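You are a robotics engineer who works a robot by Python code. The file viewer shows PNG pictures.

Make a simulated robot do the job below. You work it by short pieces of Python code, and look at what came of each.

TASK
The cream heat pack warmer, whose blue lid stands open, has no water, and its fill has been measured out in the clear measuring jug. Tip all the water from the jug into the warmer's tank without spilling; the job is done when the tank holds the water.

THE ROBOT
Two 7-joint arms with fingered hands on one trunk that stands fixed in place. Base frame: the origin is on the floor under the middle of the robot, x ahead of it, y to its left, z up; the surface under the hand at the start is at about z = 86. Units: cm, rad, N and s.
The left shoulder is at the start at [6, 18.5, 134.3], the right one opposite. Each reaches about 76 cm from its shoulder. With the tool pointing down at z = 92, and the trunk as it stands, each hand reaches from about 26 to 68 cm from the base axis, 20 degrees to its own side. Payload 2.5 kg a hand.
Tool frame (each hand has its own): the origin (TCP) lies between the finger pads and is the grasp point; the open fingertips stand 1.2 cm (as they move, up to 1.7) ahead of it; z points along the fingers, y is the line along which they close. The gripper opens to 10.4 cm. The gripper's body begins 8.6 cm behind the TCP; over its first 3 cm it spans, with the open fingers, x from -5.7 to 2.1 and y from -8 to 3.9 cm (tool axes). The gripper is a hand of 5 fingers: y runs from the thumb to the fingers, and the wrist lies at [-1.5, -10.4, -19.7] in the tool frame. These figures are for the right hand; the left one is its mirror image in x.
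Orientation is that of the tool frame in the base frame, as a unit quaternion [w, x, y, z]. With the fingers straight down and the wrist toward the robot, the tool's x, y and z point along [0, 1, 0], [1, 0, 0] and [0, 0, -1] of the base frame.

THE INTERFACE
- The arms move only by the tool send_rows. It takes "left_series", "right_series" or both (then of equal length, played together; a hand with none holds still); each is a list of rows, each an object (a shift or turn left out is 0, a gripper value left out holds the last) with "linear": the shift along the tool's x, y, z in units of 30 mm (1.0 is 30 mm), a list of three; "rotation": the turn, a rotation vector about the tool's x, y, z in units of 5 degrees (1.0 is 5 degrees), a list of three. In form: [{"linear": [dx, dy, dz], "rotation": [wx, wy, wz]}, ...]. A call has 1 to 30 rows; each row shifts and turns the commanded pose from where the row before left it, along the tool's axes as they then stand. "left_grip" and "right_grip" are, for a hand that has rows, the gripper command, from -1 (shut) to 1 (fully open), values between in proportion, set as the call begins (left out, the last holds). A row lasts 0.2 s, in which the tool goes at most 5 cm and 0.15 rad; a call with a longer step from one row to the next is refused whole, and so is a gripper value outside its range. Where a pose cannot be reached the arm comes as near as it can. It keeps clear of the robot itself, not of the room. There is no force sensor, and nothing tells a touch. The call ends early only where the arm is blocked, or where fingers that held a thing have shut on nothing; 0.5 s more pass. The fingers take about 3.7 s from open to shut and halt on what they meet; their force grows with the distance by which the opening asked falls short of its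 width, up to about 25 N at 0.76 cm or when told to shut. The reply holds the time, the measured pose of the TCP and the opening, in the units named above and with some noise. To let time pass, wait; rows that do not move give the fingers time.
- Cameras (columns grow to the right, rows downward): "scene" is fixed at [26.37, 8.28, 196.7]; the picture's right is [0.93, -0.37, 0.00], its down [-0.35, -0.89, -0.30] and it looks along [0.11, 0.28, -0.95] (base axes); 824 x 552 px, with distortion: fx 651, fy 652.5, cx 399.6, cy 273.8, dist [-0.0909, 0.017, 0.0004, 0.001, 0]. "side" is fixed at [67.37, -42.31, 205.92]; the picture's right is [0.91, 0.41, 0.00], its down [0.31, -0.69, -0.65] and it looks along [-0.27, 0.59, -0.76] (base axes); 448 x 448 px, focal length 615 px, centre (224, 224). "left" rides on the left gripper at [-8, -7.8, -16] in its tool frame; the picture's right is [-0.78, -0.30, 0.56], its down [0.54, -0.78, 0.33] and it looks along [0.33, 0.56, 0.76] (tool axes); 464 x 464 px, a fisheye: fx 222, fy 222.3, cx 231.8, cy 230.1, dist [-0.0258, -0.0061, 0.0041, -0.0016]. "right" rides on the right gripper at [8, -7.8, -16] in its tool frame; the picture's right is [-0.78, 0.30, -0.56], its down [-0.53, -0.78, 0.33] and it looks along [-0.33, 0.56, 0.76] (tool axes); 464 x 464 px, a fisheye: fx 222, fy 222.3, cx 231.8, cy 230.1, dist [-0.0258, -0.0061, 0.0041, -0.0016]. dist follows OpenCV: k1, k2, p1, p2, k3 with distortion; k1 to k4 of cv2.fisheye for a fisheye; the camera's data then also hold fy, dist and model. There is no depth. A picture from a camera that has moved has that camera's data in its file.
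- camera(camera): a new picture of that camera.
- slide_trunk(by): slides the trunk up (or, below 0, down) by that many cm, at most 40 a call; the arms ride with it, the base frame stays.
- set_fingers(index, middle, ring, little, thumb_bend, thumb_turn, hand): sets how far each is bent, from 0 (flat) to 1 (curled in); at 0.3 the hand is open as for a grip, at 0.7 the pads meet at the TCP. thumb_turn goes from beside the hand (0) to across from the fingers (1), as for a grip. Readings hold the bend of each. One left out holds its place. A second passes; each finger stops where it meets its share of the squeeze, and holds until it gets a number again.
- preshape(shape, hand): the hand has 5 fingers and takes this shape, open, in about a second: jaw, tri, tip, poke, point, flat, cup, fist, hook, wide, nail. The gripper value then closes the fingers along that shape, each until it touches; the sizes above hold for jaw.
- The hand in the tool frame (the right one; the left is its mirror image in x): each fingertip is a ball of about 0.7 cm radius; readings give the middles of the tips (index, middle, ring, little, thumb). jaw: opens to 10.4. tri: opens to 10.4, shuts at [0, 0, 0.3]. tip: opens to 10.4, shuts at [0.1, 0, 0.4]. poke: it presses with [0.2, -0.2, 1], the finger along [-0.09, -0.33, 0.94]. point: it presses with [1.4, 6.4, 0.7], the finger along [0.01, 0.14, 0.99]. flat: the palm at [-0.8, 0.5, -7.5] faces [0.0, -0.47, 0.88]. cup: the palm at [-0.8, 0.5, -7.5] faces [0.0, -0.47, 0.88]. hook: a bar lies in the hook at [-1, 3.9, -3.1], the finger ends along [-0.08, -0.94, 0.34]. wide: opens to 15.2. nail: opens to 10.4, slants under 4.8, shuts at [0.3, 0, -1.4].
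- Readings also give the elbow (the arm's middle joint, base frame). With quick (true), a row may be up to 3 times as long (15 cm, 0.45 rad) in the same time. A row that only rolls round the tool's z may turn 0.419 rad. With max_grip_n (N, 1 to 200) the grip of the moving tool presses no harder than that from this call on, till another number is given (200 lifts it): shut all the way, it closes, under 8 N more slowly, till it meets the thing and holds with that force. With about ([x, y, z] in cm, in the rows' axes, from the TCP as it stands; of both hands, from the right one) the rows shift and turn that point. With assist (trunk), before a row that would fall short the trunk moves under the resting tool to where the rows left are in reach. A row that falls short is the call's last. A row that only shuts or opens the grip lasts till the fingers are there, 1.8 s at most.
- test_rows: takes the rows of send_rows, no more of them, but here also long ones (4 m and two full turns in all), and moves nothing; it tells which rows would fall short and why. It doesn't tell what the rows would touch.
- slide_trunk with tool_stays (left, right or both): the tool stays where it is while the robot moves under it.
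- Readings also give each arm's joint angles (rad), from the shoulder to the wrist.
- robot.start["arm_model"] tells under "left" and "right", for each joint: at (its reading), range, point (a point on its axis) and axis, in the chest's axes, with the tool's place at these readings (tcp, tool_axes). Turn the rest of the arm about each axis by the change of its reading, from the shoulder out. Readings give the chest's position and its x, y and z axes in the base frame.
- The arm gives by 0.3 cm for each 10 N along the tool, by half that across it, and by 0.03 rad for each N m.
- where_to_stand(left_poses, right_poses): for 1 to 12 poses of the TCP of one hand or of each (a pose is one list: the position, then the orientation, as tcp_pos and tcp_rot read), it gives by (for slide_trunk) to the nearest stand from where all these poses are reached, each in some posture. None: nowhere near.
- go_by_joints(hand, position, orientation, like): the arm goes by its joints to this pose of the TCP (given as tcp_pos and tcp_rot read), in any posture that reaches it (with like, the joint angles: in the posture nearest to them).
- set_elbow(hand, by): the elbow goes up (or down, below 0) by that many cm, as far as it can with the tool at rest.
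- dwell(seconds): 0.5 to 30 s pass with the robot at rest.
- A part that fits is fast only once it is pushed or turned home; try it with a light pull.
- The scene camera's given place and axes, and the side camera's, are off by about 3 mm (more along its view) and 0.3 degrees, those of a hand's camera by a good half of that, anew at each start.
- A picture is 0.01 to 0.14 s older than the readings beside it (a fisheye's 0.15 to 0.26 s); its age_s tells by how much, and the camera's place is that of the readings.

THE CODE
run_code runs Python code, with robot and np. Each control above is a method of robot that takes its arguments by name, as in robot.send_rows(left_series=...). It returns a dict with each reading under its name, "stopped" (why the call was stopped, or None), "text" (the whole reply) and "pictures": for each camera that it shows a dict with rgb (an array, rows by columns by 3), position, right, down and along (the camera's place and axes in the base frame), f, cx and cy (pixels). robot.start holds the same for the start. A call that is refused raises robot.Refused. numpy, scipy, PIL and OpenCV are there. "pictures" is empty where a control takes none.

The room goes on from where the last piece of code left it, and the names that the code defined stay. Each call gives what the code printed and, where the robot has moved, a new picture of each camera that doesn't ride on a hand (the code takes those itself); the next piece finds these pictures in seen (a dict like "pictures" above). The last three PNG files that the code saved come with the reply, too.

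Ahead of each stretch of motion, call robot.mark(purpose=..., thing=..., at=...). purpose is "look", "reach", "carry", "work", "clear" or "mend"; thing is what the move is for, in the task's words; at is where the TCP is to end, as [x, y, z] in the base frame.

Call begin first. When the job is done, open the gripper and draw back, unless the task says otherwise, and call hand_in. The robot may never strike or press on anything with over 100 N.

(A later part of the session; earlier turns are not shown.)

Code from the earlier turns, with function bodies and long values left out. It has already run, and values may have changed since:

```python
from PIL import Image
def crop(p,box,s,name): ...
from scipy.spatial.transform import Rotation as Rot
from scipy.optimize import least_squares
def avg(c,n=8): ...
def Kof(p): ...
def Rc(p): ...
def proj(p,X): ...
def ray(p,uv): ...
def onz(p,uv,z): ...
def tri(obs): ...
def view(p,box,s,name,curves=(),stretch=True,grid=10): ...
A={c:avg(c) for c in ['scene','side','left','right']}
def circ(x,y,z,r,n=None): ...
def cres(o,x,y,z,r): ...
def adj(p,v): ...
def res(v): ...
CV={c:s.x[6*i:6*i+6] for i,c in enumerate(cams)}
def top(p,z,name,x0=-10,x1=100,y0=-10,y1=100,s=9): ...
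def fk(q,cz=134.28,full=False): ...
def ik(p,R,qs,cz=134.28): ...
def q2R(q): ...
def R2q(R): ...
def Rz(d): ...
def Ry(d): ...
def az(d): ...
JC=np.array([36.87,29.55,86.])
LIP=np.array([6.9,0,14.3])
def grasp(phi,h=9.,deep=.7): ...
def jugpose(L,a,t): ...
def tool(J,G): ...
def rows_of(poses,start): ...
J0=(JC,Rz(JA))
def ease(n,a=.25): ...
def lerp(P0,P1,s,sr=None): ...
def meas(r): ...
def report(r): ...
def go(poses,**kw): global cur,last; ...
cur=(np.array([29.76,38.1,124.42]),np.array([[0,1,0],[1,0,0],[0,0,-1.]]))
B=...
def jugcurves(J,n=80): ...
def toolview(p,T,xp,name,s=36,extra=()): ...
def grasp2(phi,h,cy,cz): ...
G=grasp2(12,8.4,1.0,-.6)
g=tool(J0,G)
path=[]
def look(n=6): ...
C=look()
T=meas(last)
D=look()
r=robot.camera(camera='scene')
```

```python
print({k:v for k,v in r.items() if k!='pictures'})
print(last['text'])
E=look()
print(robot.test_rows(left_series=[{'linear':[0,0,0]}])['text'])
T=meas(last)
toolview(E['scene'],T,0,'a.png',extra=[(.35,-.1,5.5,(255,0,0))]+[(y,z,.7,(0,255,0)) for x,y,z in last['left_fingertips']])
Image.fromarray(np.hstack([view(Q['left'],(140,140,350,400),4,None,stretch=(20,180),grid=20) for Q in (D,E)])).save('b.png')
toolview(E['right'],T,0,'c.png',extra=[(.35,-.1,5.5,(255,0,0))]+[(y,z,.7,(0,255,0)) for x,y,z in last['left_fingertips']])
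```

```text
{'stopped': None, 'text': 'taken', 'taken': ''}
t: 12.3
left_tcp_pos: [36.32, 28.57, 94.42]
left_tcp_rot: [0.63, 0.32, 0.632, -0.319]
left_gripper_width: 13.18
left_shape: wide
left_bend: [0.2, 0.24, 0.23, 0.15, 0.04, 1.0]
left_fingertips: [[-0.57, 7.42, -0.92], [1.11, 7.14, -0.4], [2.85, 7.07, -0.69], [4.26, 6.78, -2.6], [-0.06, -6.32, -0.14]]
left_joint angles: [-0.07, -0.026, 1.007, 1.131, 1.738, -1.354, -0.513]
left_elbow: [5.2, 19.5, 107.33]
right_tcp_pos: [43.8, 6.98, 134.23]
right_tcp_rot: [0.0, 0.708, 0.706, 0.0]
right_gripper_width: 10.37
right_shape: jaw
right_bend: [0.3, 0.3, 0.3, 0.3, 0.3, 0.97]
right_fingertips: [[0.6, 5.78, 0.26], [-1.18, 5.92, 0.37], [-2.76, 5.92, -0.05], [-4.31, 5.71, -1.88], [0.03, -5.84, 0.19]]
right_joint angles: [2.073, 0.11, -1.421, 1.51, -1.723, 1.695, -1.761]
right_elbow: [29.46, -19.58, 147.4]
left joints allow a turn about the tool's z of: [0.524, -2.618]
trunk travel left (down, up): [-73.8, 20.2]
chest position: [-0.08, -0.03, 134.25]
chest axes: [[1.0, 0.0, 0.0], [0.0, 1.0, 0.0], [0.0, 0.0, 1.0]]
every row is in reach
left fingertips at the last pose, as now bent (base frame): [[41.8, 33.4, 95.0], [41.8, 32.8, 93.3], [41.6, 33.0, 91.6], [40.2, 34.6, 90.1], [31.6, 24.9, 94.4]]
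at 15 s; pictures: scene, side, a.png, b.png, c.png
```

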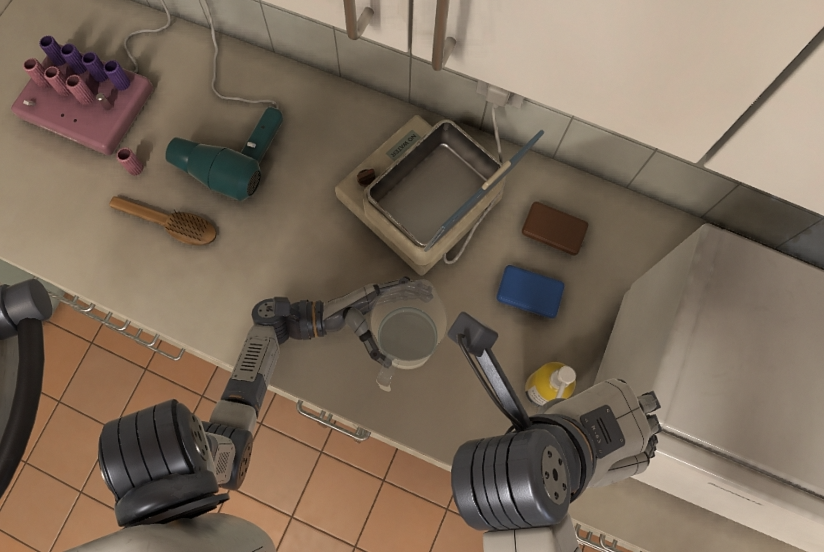

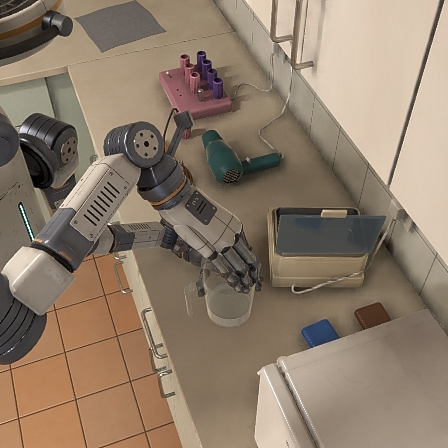

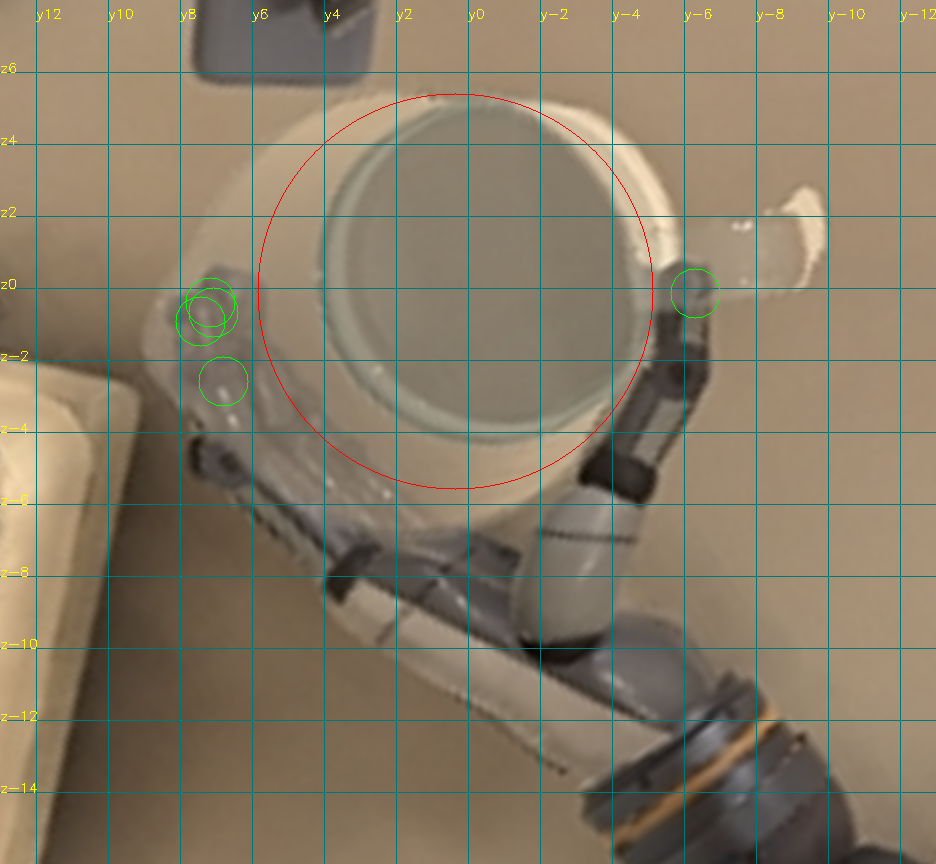

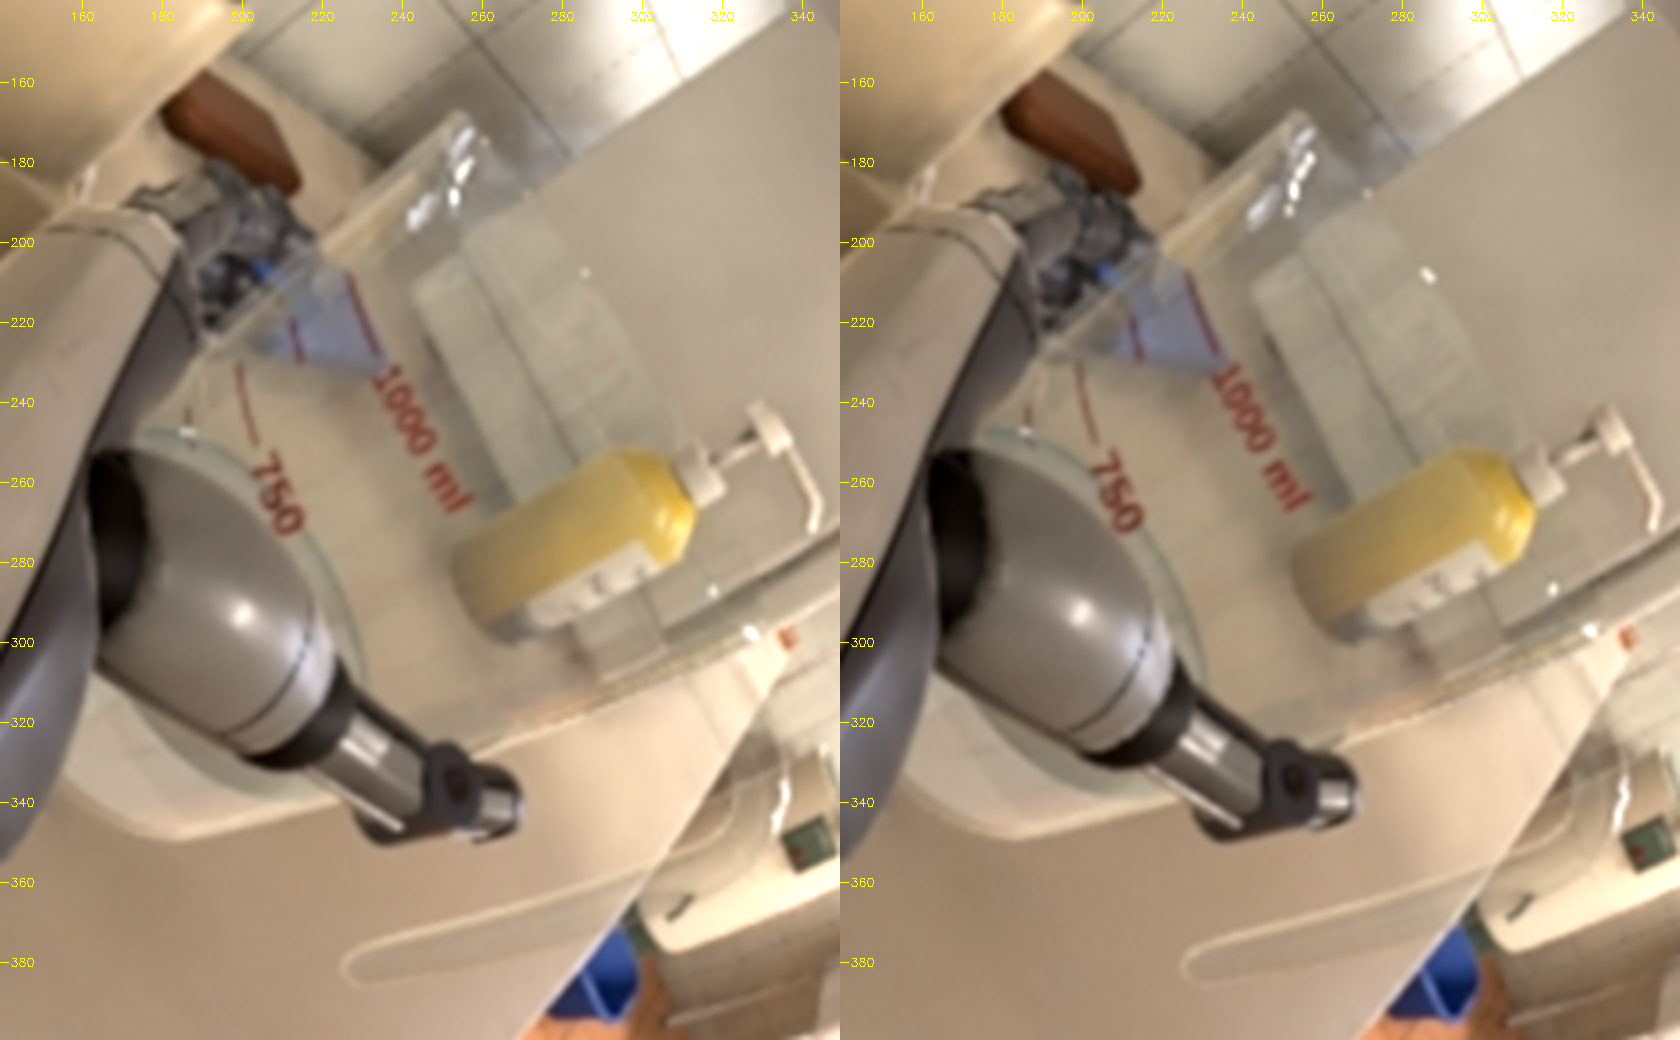

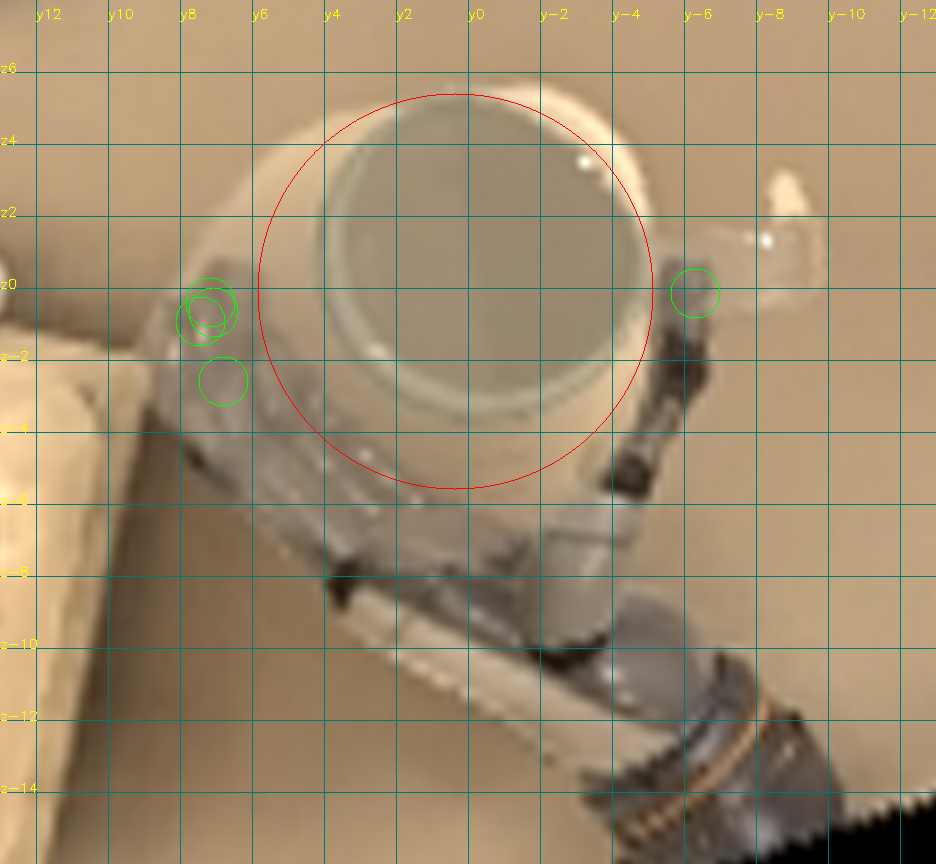

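```python
view(E['scene'],(355,260,465,400),8,'a.png',stretch=(70,170))
view(E['side'],(178,245,278,335),10,'b.png',stretch=(30,190))
view(E['right'],(10,225,110,325),10,'c.png',stretch=(50,170))
```

```text
at 15 s; pictures: a.png, b.png, c.png
```

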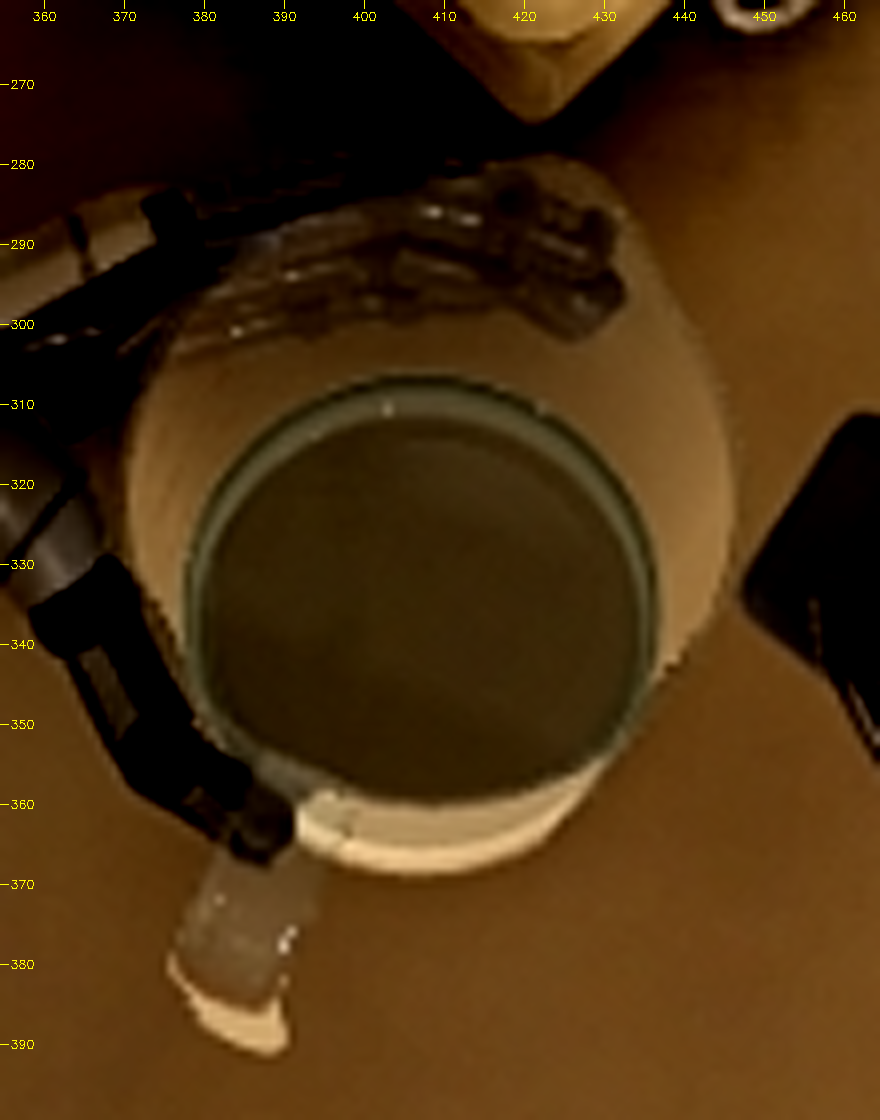

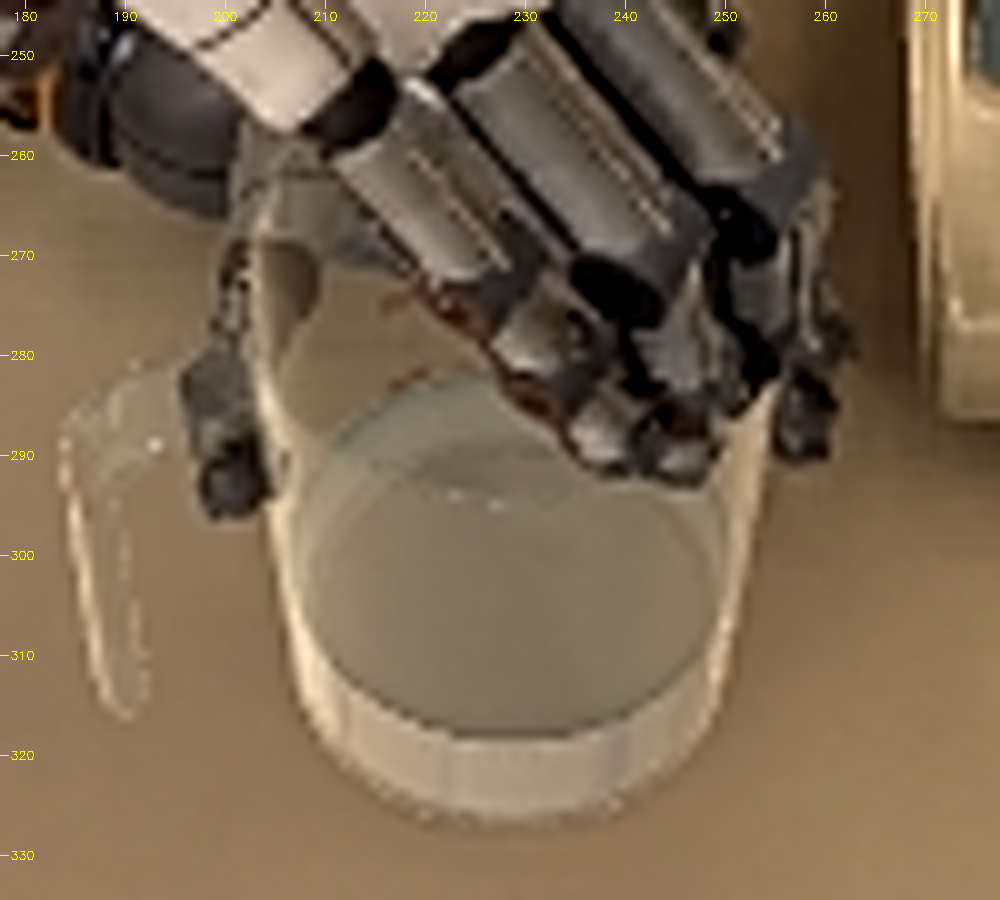

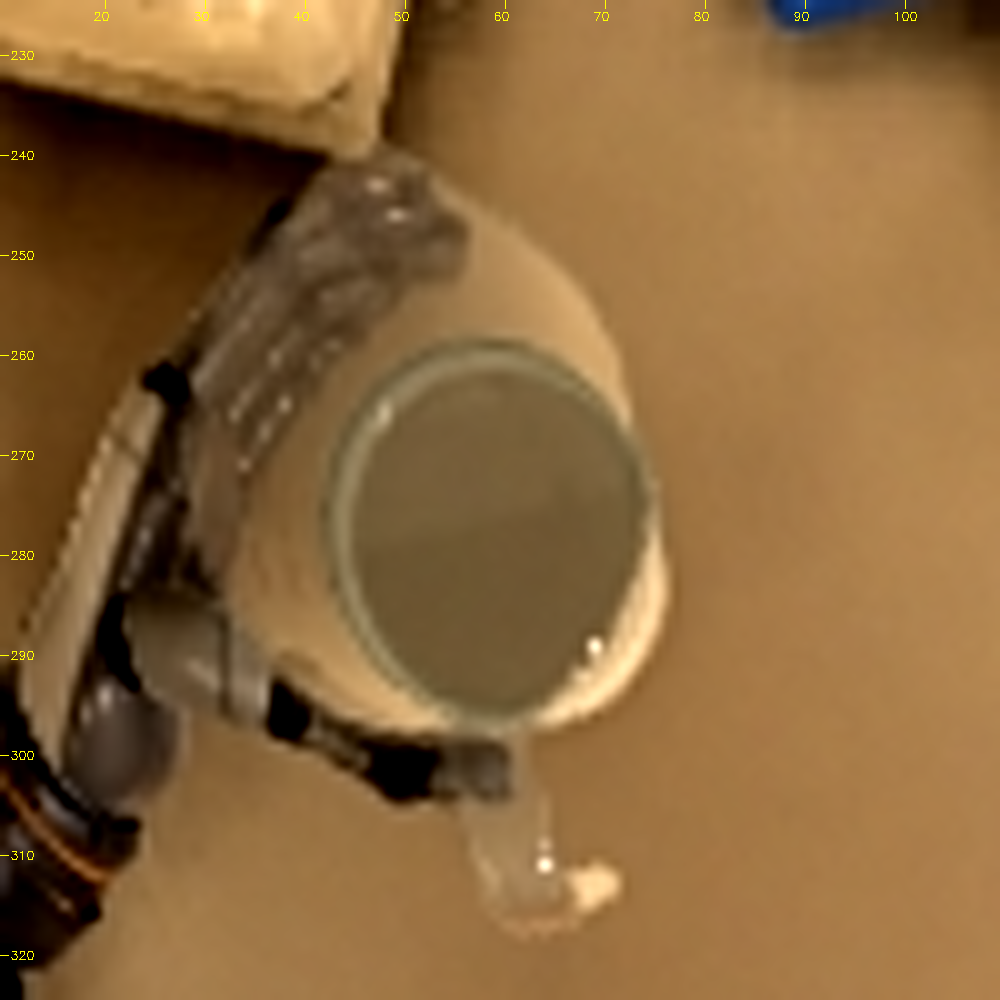

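```python
r=robot.dwell(seconds=1.0); last=r; report(r)
E2=look()
print(robot.test_rows(left_series=[{'linear':[0,0,0]}])['text'])
Image.fromarray(np.hstack([view(Q['left'],(140,140,350,400),4,None,stretch=(20,180),grid=20) for Q in (E,E2)])).save('a.png')
view(E2['side'],(178,245,278,335),10,'b.png',stretch=(30,190))
view(E2['scene'],(335,260,465,400),8,'c.png',stretch=(20,170))
```

```text
stopped None t 16.4
left_tcp_pos [36.31, 28.57, 94.42]
left_tcp_rot [0.63, 0.32, 0.632, -0.319]
left_gripper_width 12.63
left_bend [0.23, 0.25, 0.25, 0.18, 0.1, 1.0]
left_fingertips [[-0.59, 7.18, -0.78], [1.04, 6.94, -0.29], [2.79, 6.72, -0.62], [4.36, 6.64, -2.46], [0.14, -5.71, 0.11]]
left_joint angles [-0.07, -0.026, 1.007, 1.131, 1.738, -1.354, -0.513]
left_elbow [5.2, 19.5, 107.33]
chest position [-0.09, -0.03, 134.25]
every row is in reach
left fingertips at the last pose, as now bent (base frame): [[41.8, 33.3, 95.0], [41.8, 32.8, 93.3], [41.6, 33.0, 91.6], [40.3, 34.4, 90.1], [31.9, 25.0, 94.3]]
at 16 s; pictures: scene, side, a.png, b.png, c.png
```

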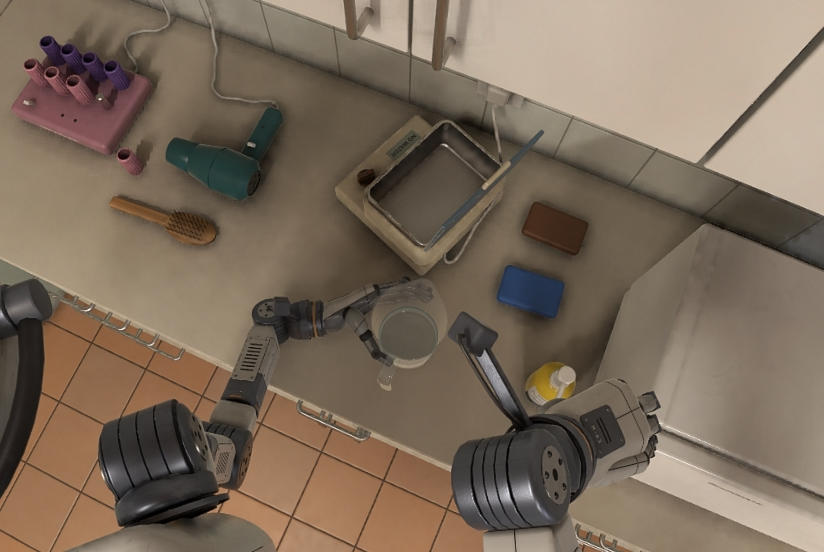

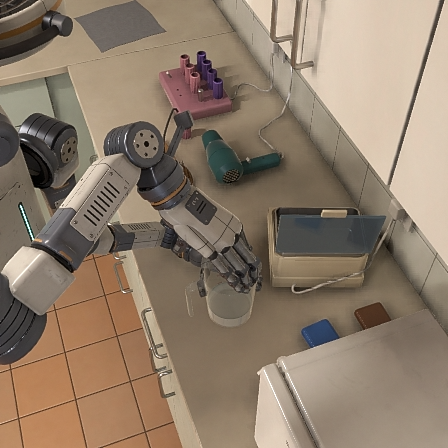

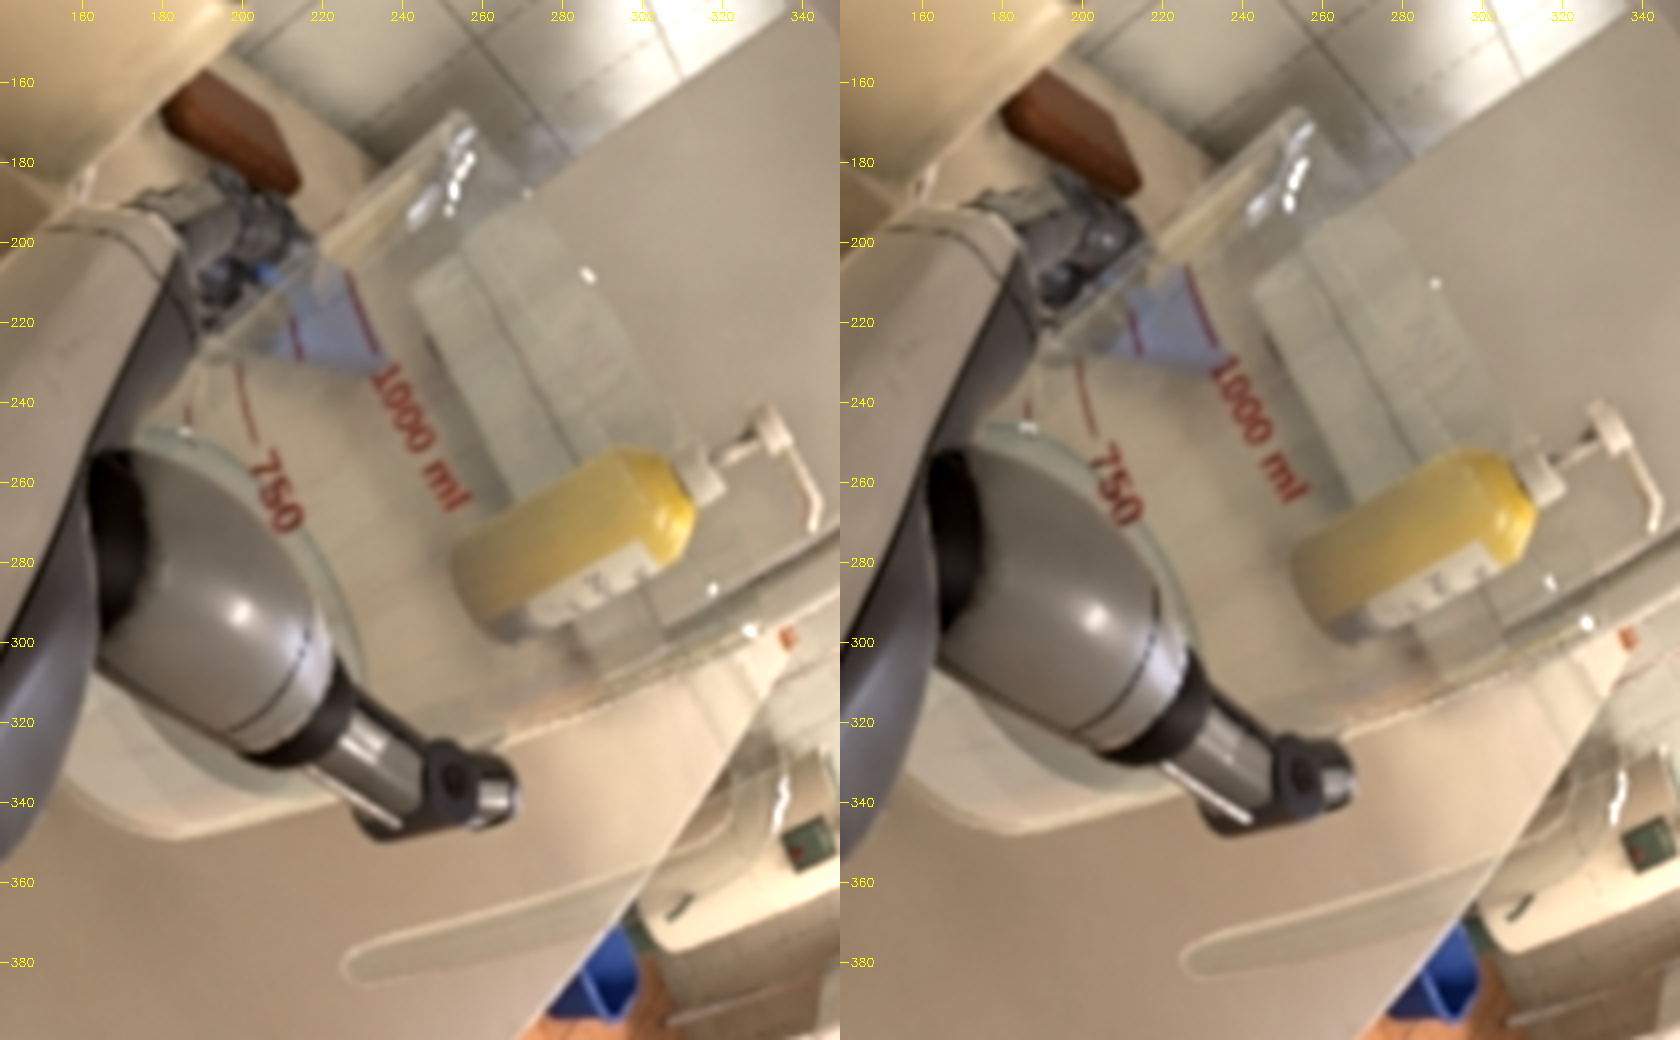

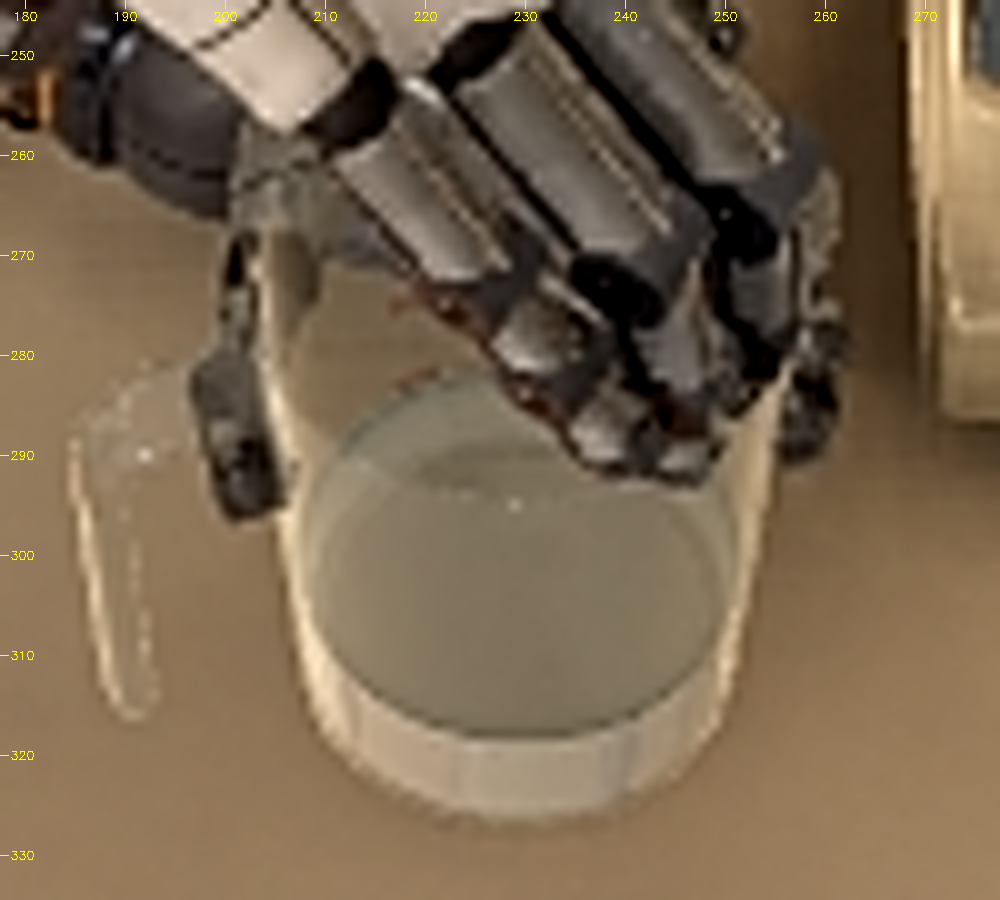

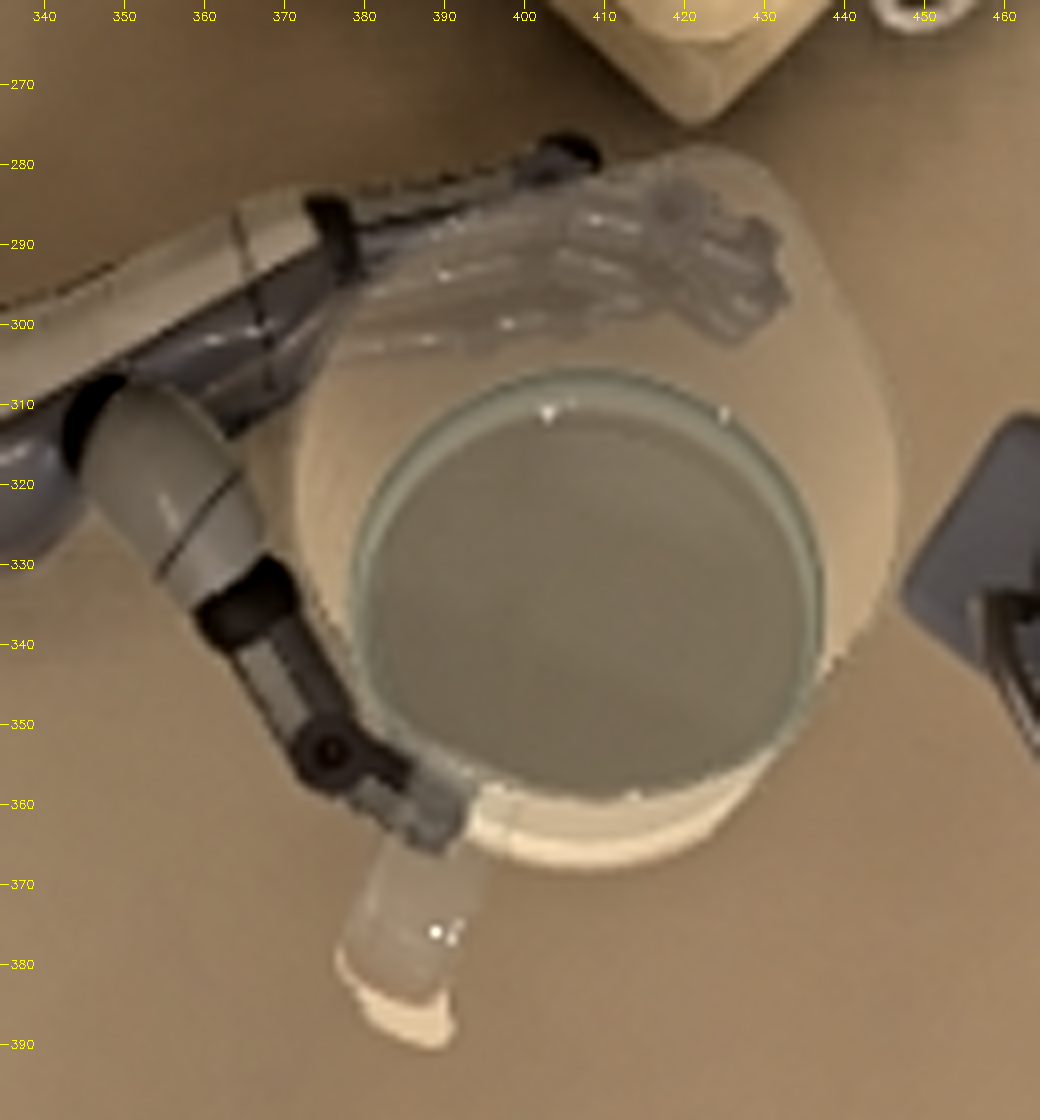

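```python
gpose=cur
up=(cur[0]+[0,0,2.5],cur[1])
robot.mark(purpose='carry',thing='clear measuring jug',at=[float(v) for v in up[0]])
go([lerp(cur,up,s) for s in [.03,.14,.35,.62,.87,1]])
F=look()
Image.fromarray(np.hstack([view(Q['left'],(140,140,350,400),4,None,stretch=(20,180),grid=20) for Q in (E2,F)])).save('a.png')
view(F['side'],(178,235,278,335),10,'b.png',stretch=(30,190))
view(F['scene'],(335,260,465,400),8,'c.png',stretch=(20,170))
```

```text
stopped None t 18.1
left_tcp_pos [36.44, 28.42, 96.98]
left_tcp_rot [0.632, 0.32, 0.629, -0.321]
left_gripper_width 12.36
left_bend [0.23, 0.25, 0.25, 0.2, 0.18, 0.99]
left_fingertips [[-0.46, 7.24, -0.62], [1.21, 6.91, -0.23], [2.82, 6.63, -0.53], [4.24, 6.39, -2.39], [-0.04, -5.58, 0.1]]
left_joint angles [-0.166, -0.019, 0.888, 1.285, 1.84, -1.257, -0.426]
left_elbow [3.02, 19.65, 107.32]
chest position [-0.03, 0.0, 134.3]
err [ 0.02 -0.06  0.08] [-0.18 -0.18 -0.09]
at 18 s; pictures: scene, side, a.png, b.png, c.png
```

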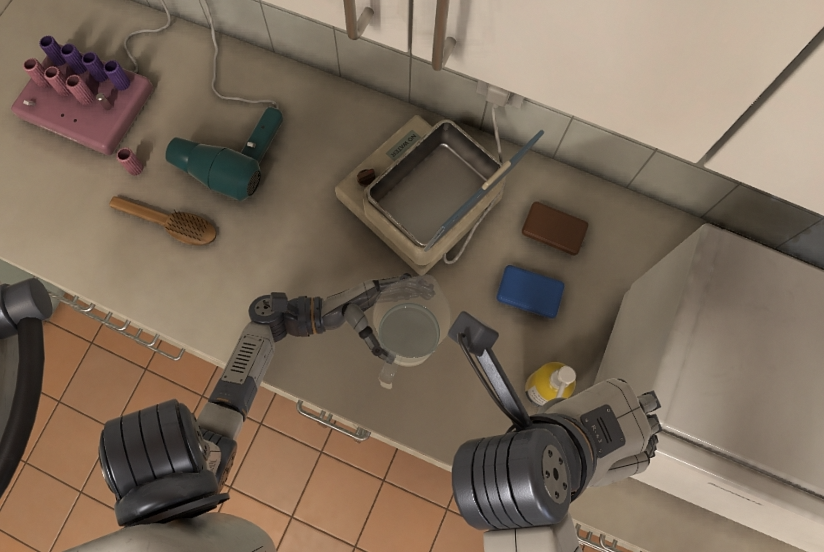

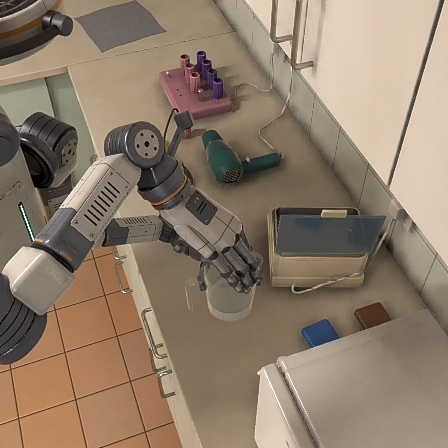

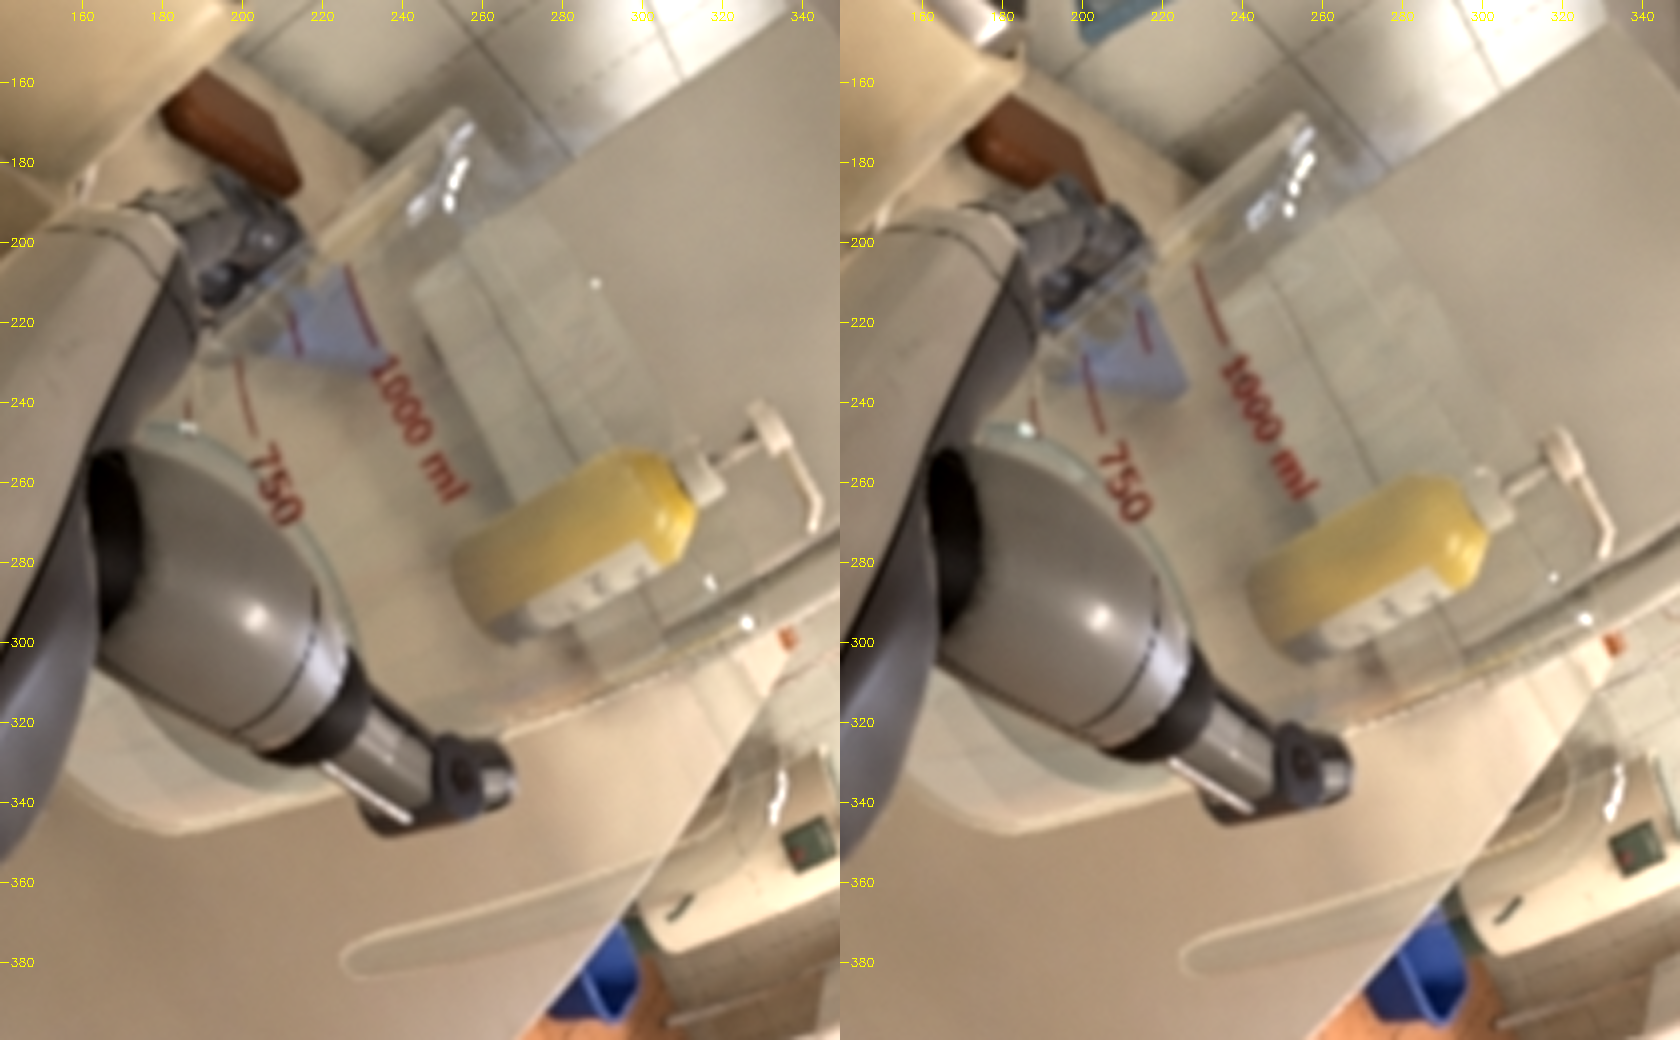

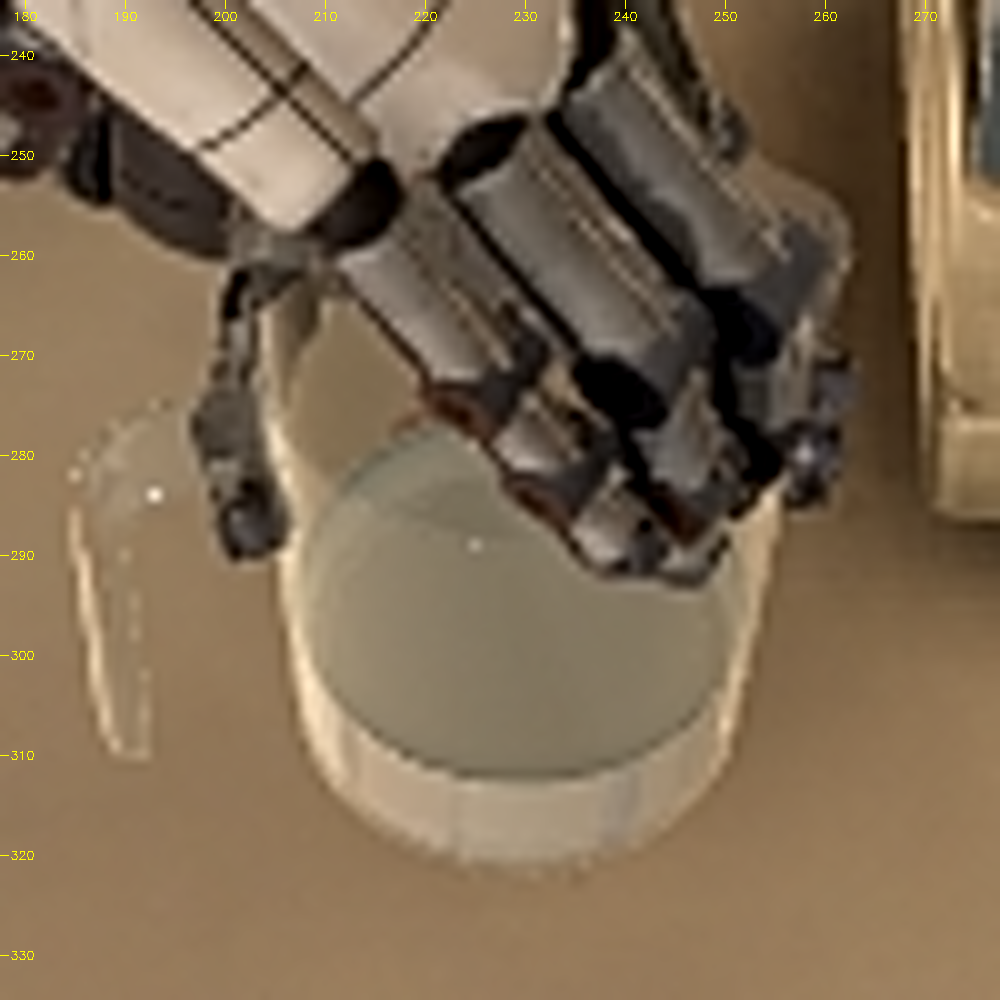

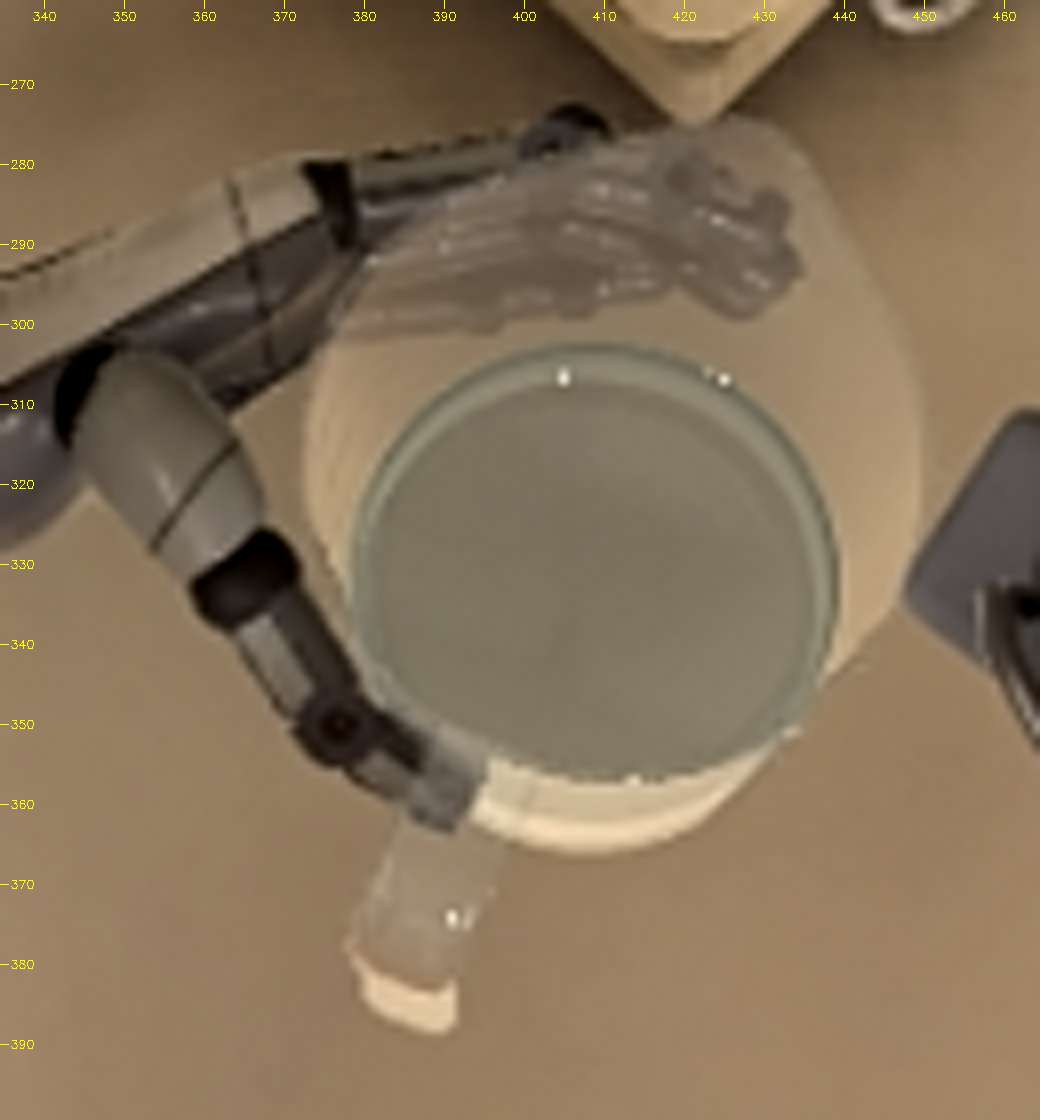

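```python
def fitjug(Q,Jg,circs,points,w=.3):
    def mk(v): return Jg[0]+v[:3],Rot.from_rotvec(v[3:]).as_matrix()@Jg[1]
    def f(v):
        p,R=mk(v);out=[]
        for c,z,r_,l in circs:
            U=proj(Q[c],circ(0,0,z,r_,3000)@R.T+p); cen=U.mean(0)
            for uv in l:
                d=np.linalg.norm(U-uv,axis=1);i=d.argmin()
                tn=U[(i+2)%2999]-U[i-2]; nn=np.array([-tn[1],tn[0]])/np.linalg.norm(tn)
                out.append((U[i]-uv)@nn)
        for c,X,uv in points: out+=list(proj(Q[c],R@X+p)[0]-uv)
        return np.r_[out,w*v[:3],w*v[3:]*10]
    s=least_squares(f,np.zeros(6),diff_step=None); print('res',s.fun.round(1)); return mk(s.x)
def desc(J):
    e=Rot.from_matrix(J[1]).as_euler('ZYX',degrees=True); print('jug base',J[0].round(2),'yaw,tilt,roll',e.round(1),'lip',(J[0]+J[1]@LIP).round(2))
HB=J0[1].T@(np.array([30.67,22.63,88.46])-JC); print(HB)
J1=fitjug(F,(np.array([36.7,28.8,88.5]),Rz(45)),[('scene',14.3,5.8,[(372.5,316),(449.8,317),(411,357.3),(445,335),(376,301),(447,303)]),('scene',.3,5.13,[(408,366.3)]),('side',.3,5.13,[(229,321),(213,315.5),(246,314.5)]),('scene',3.6,5.,[(408.5,302.3),(378.3,333),(439.5,333)])],
 [('scene',LIP,(428,274.5)),('side',LIP,(260,255)),('left',LIP,(255,167.5)),('scene',HB,(386,385.5)),('side',HB,(190.5,308.5))])
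desc(J1)
T=cur
G=(J1[1].T@(T[0]-J1[0]),J1[1].T@T[1]); print(G)
# tank model: origin at rim centre, long axis 24.3 deg
TC=np.array([49.6,49.9,98.]); TR=Rz(24.3)
def rect(a,b,z,n=30):
    t=np.linspace(-1,1,n); o=np.ones(n)
    return np.r_[np.c_[a*t,b*o,z*o],np.c_[a*t,-b*o,z*o],np.c_[a*o,b*t,z*o],np.c_[-a*o,b*t,z*o]]@TR.T+TC
tk=[(rect(9.7,6.5,0),(255,0,0))]
view(F['scene'],(325,105,555,285),5,'a.png',tk,stretch=(20,200))
view(B['left'],(100,60,350,230),4,'b.png',tk,stretch=(20,220),grid=20)
view(A['left'],(180,150,310,330),5,'c.png',tk,stretch=(20,200))
```

```text
[-9.29119523  0.0095465   2.46      ]
res [ 0.8  0.3 -2.   0.6  0.8  0.2 -0.  -0.3 -0.5  0.   0.2  0.4 -0.5 -0.2
  0.5  0.4 -0.3  0.6  1.5  0.9 -0.  -0.2  0.5  0.   0.   0.   0.   0.
  0.1]
jug base [36.71 28.8  88.66] yaw,tilt,roll [46.4  0.2  0.9] lip [ 41.67  33.67 102.93]
(array([-0.46762207,  0.12306837,  8.24022465]), array([[ 0.00351248,  0.98419605, -0.17704743],
       [-0.0161865 , -0.17696937, -0.98408325],
       [-0.99986282,  0.00632235,  0.01530908]]))
at 18 s; pictures: a.png, b.png, c.png
```

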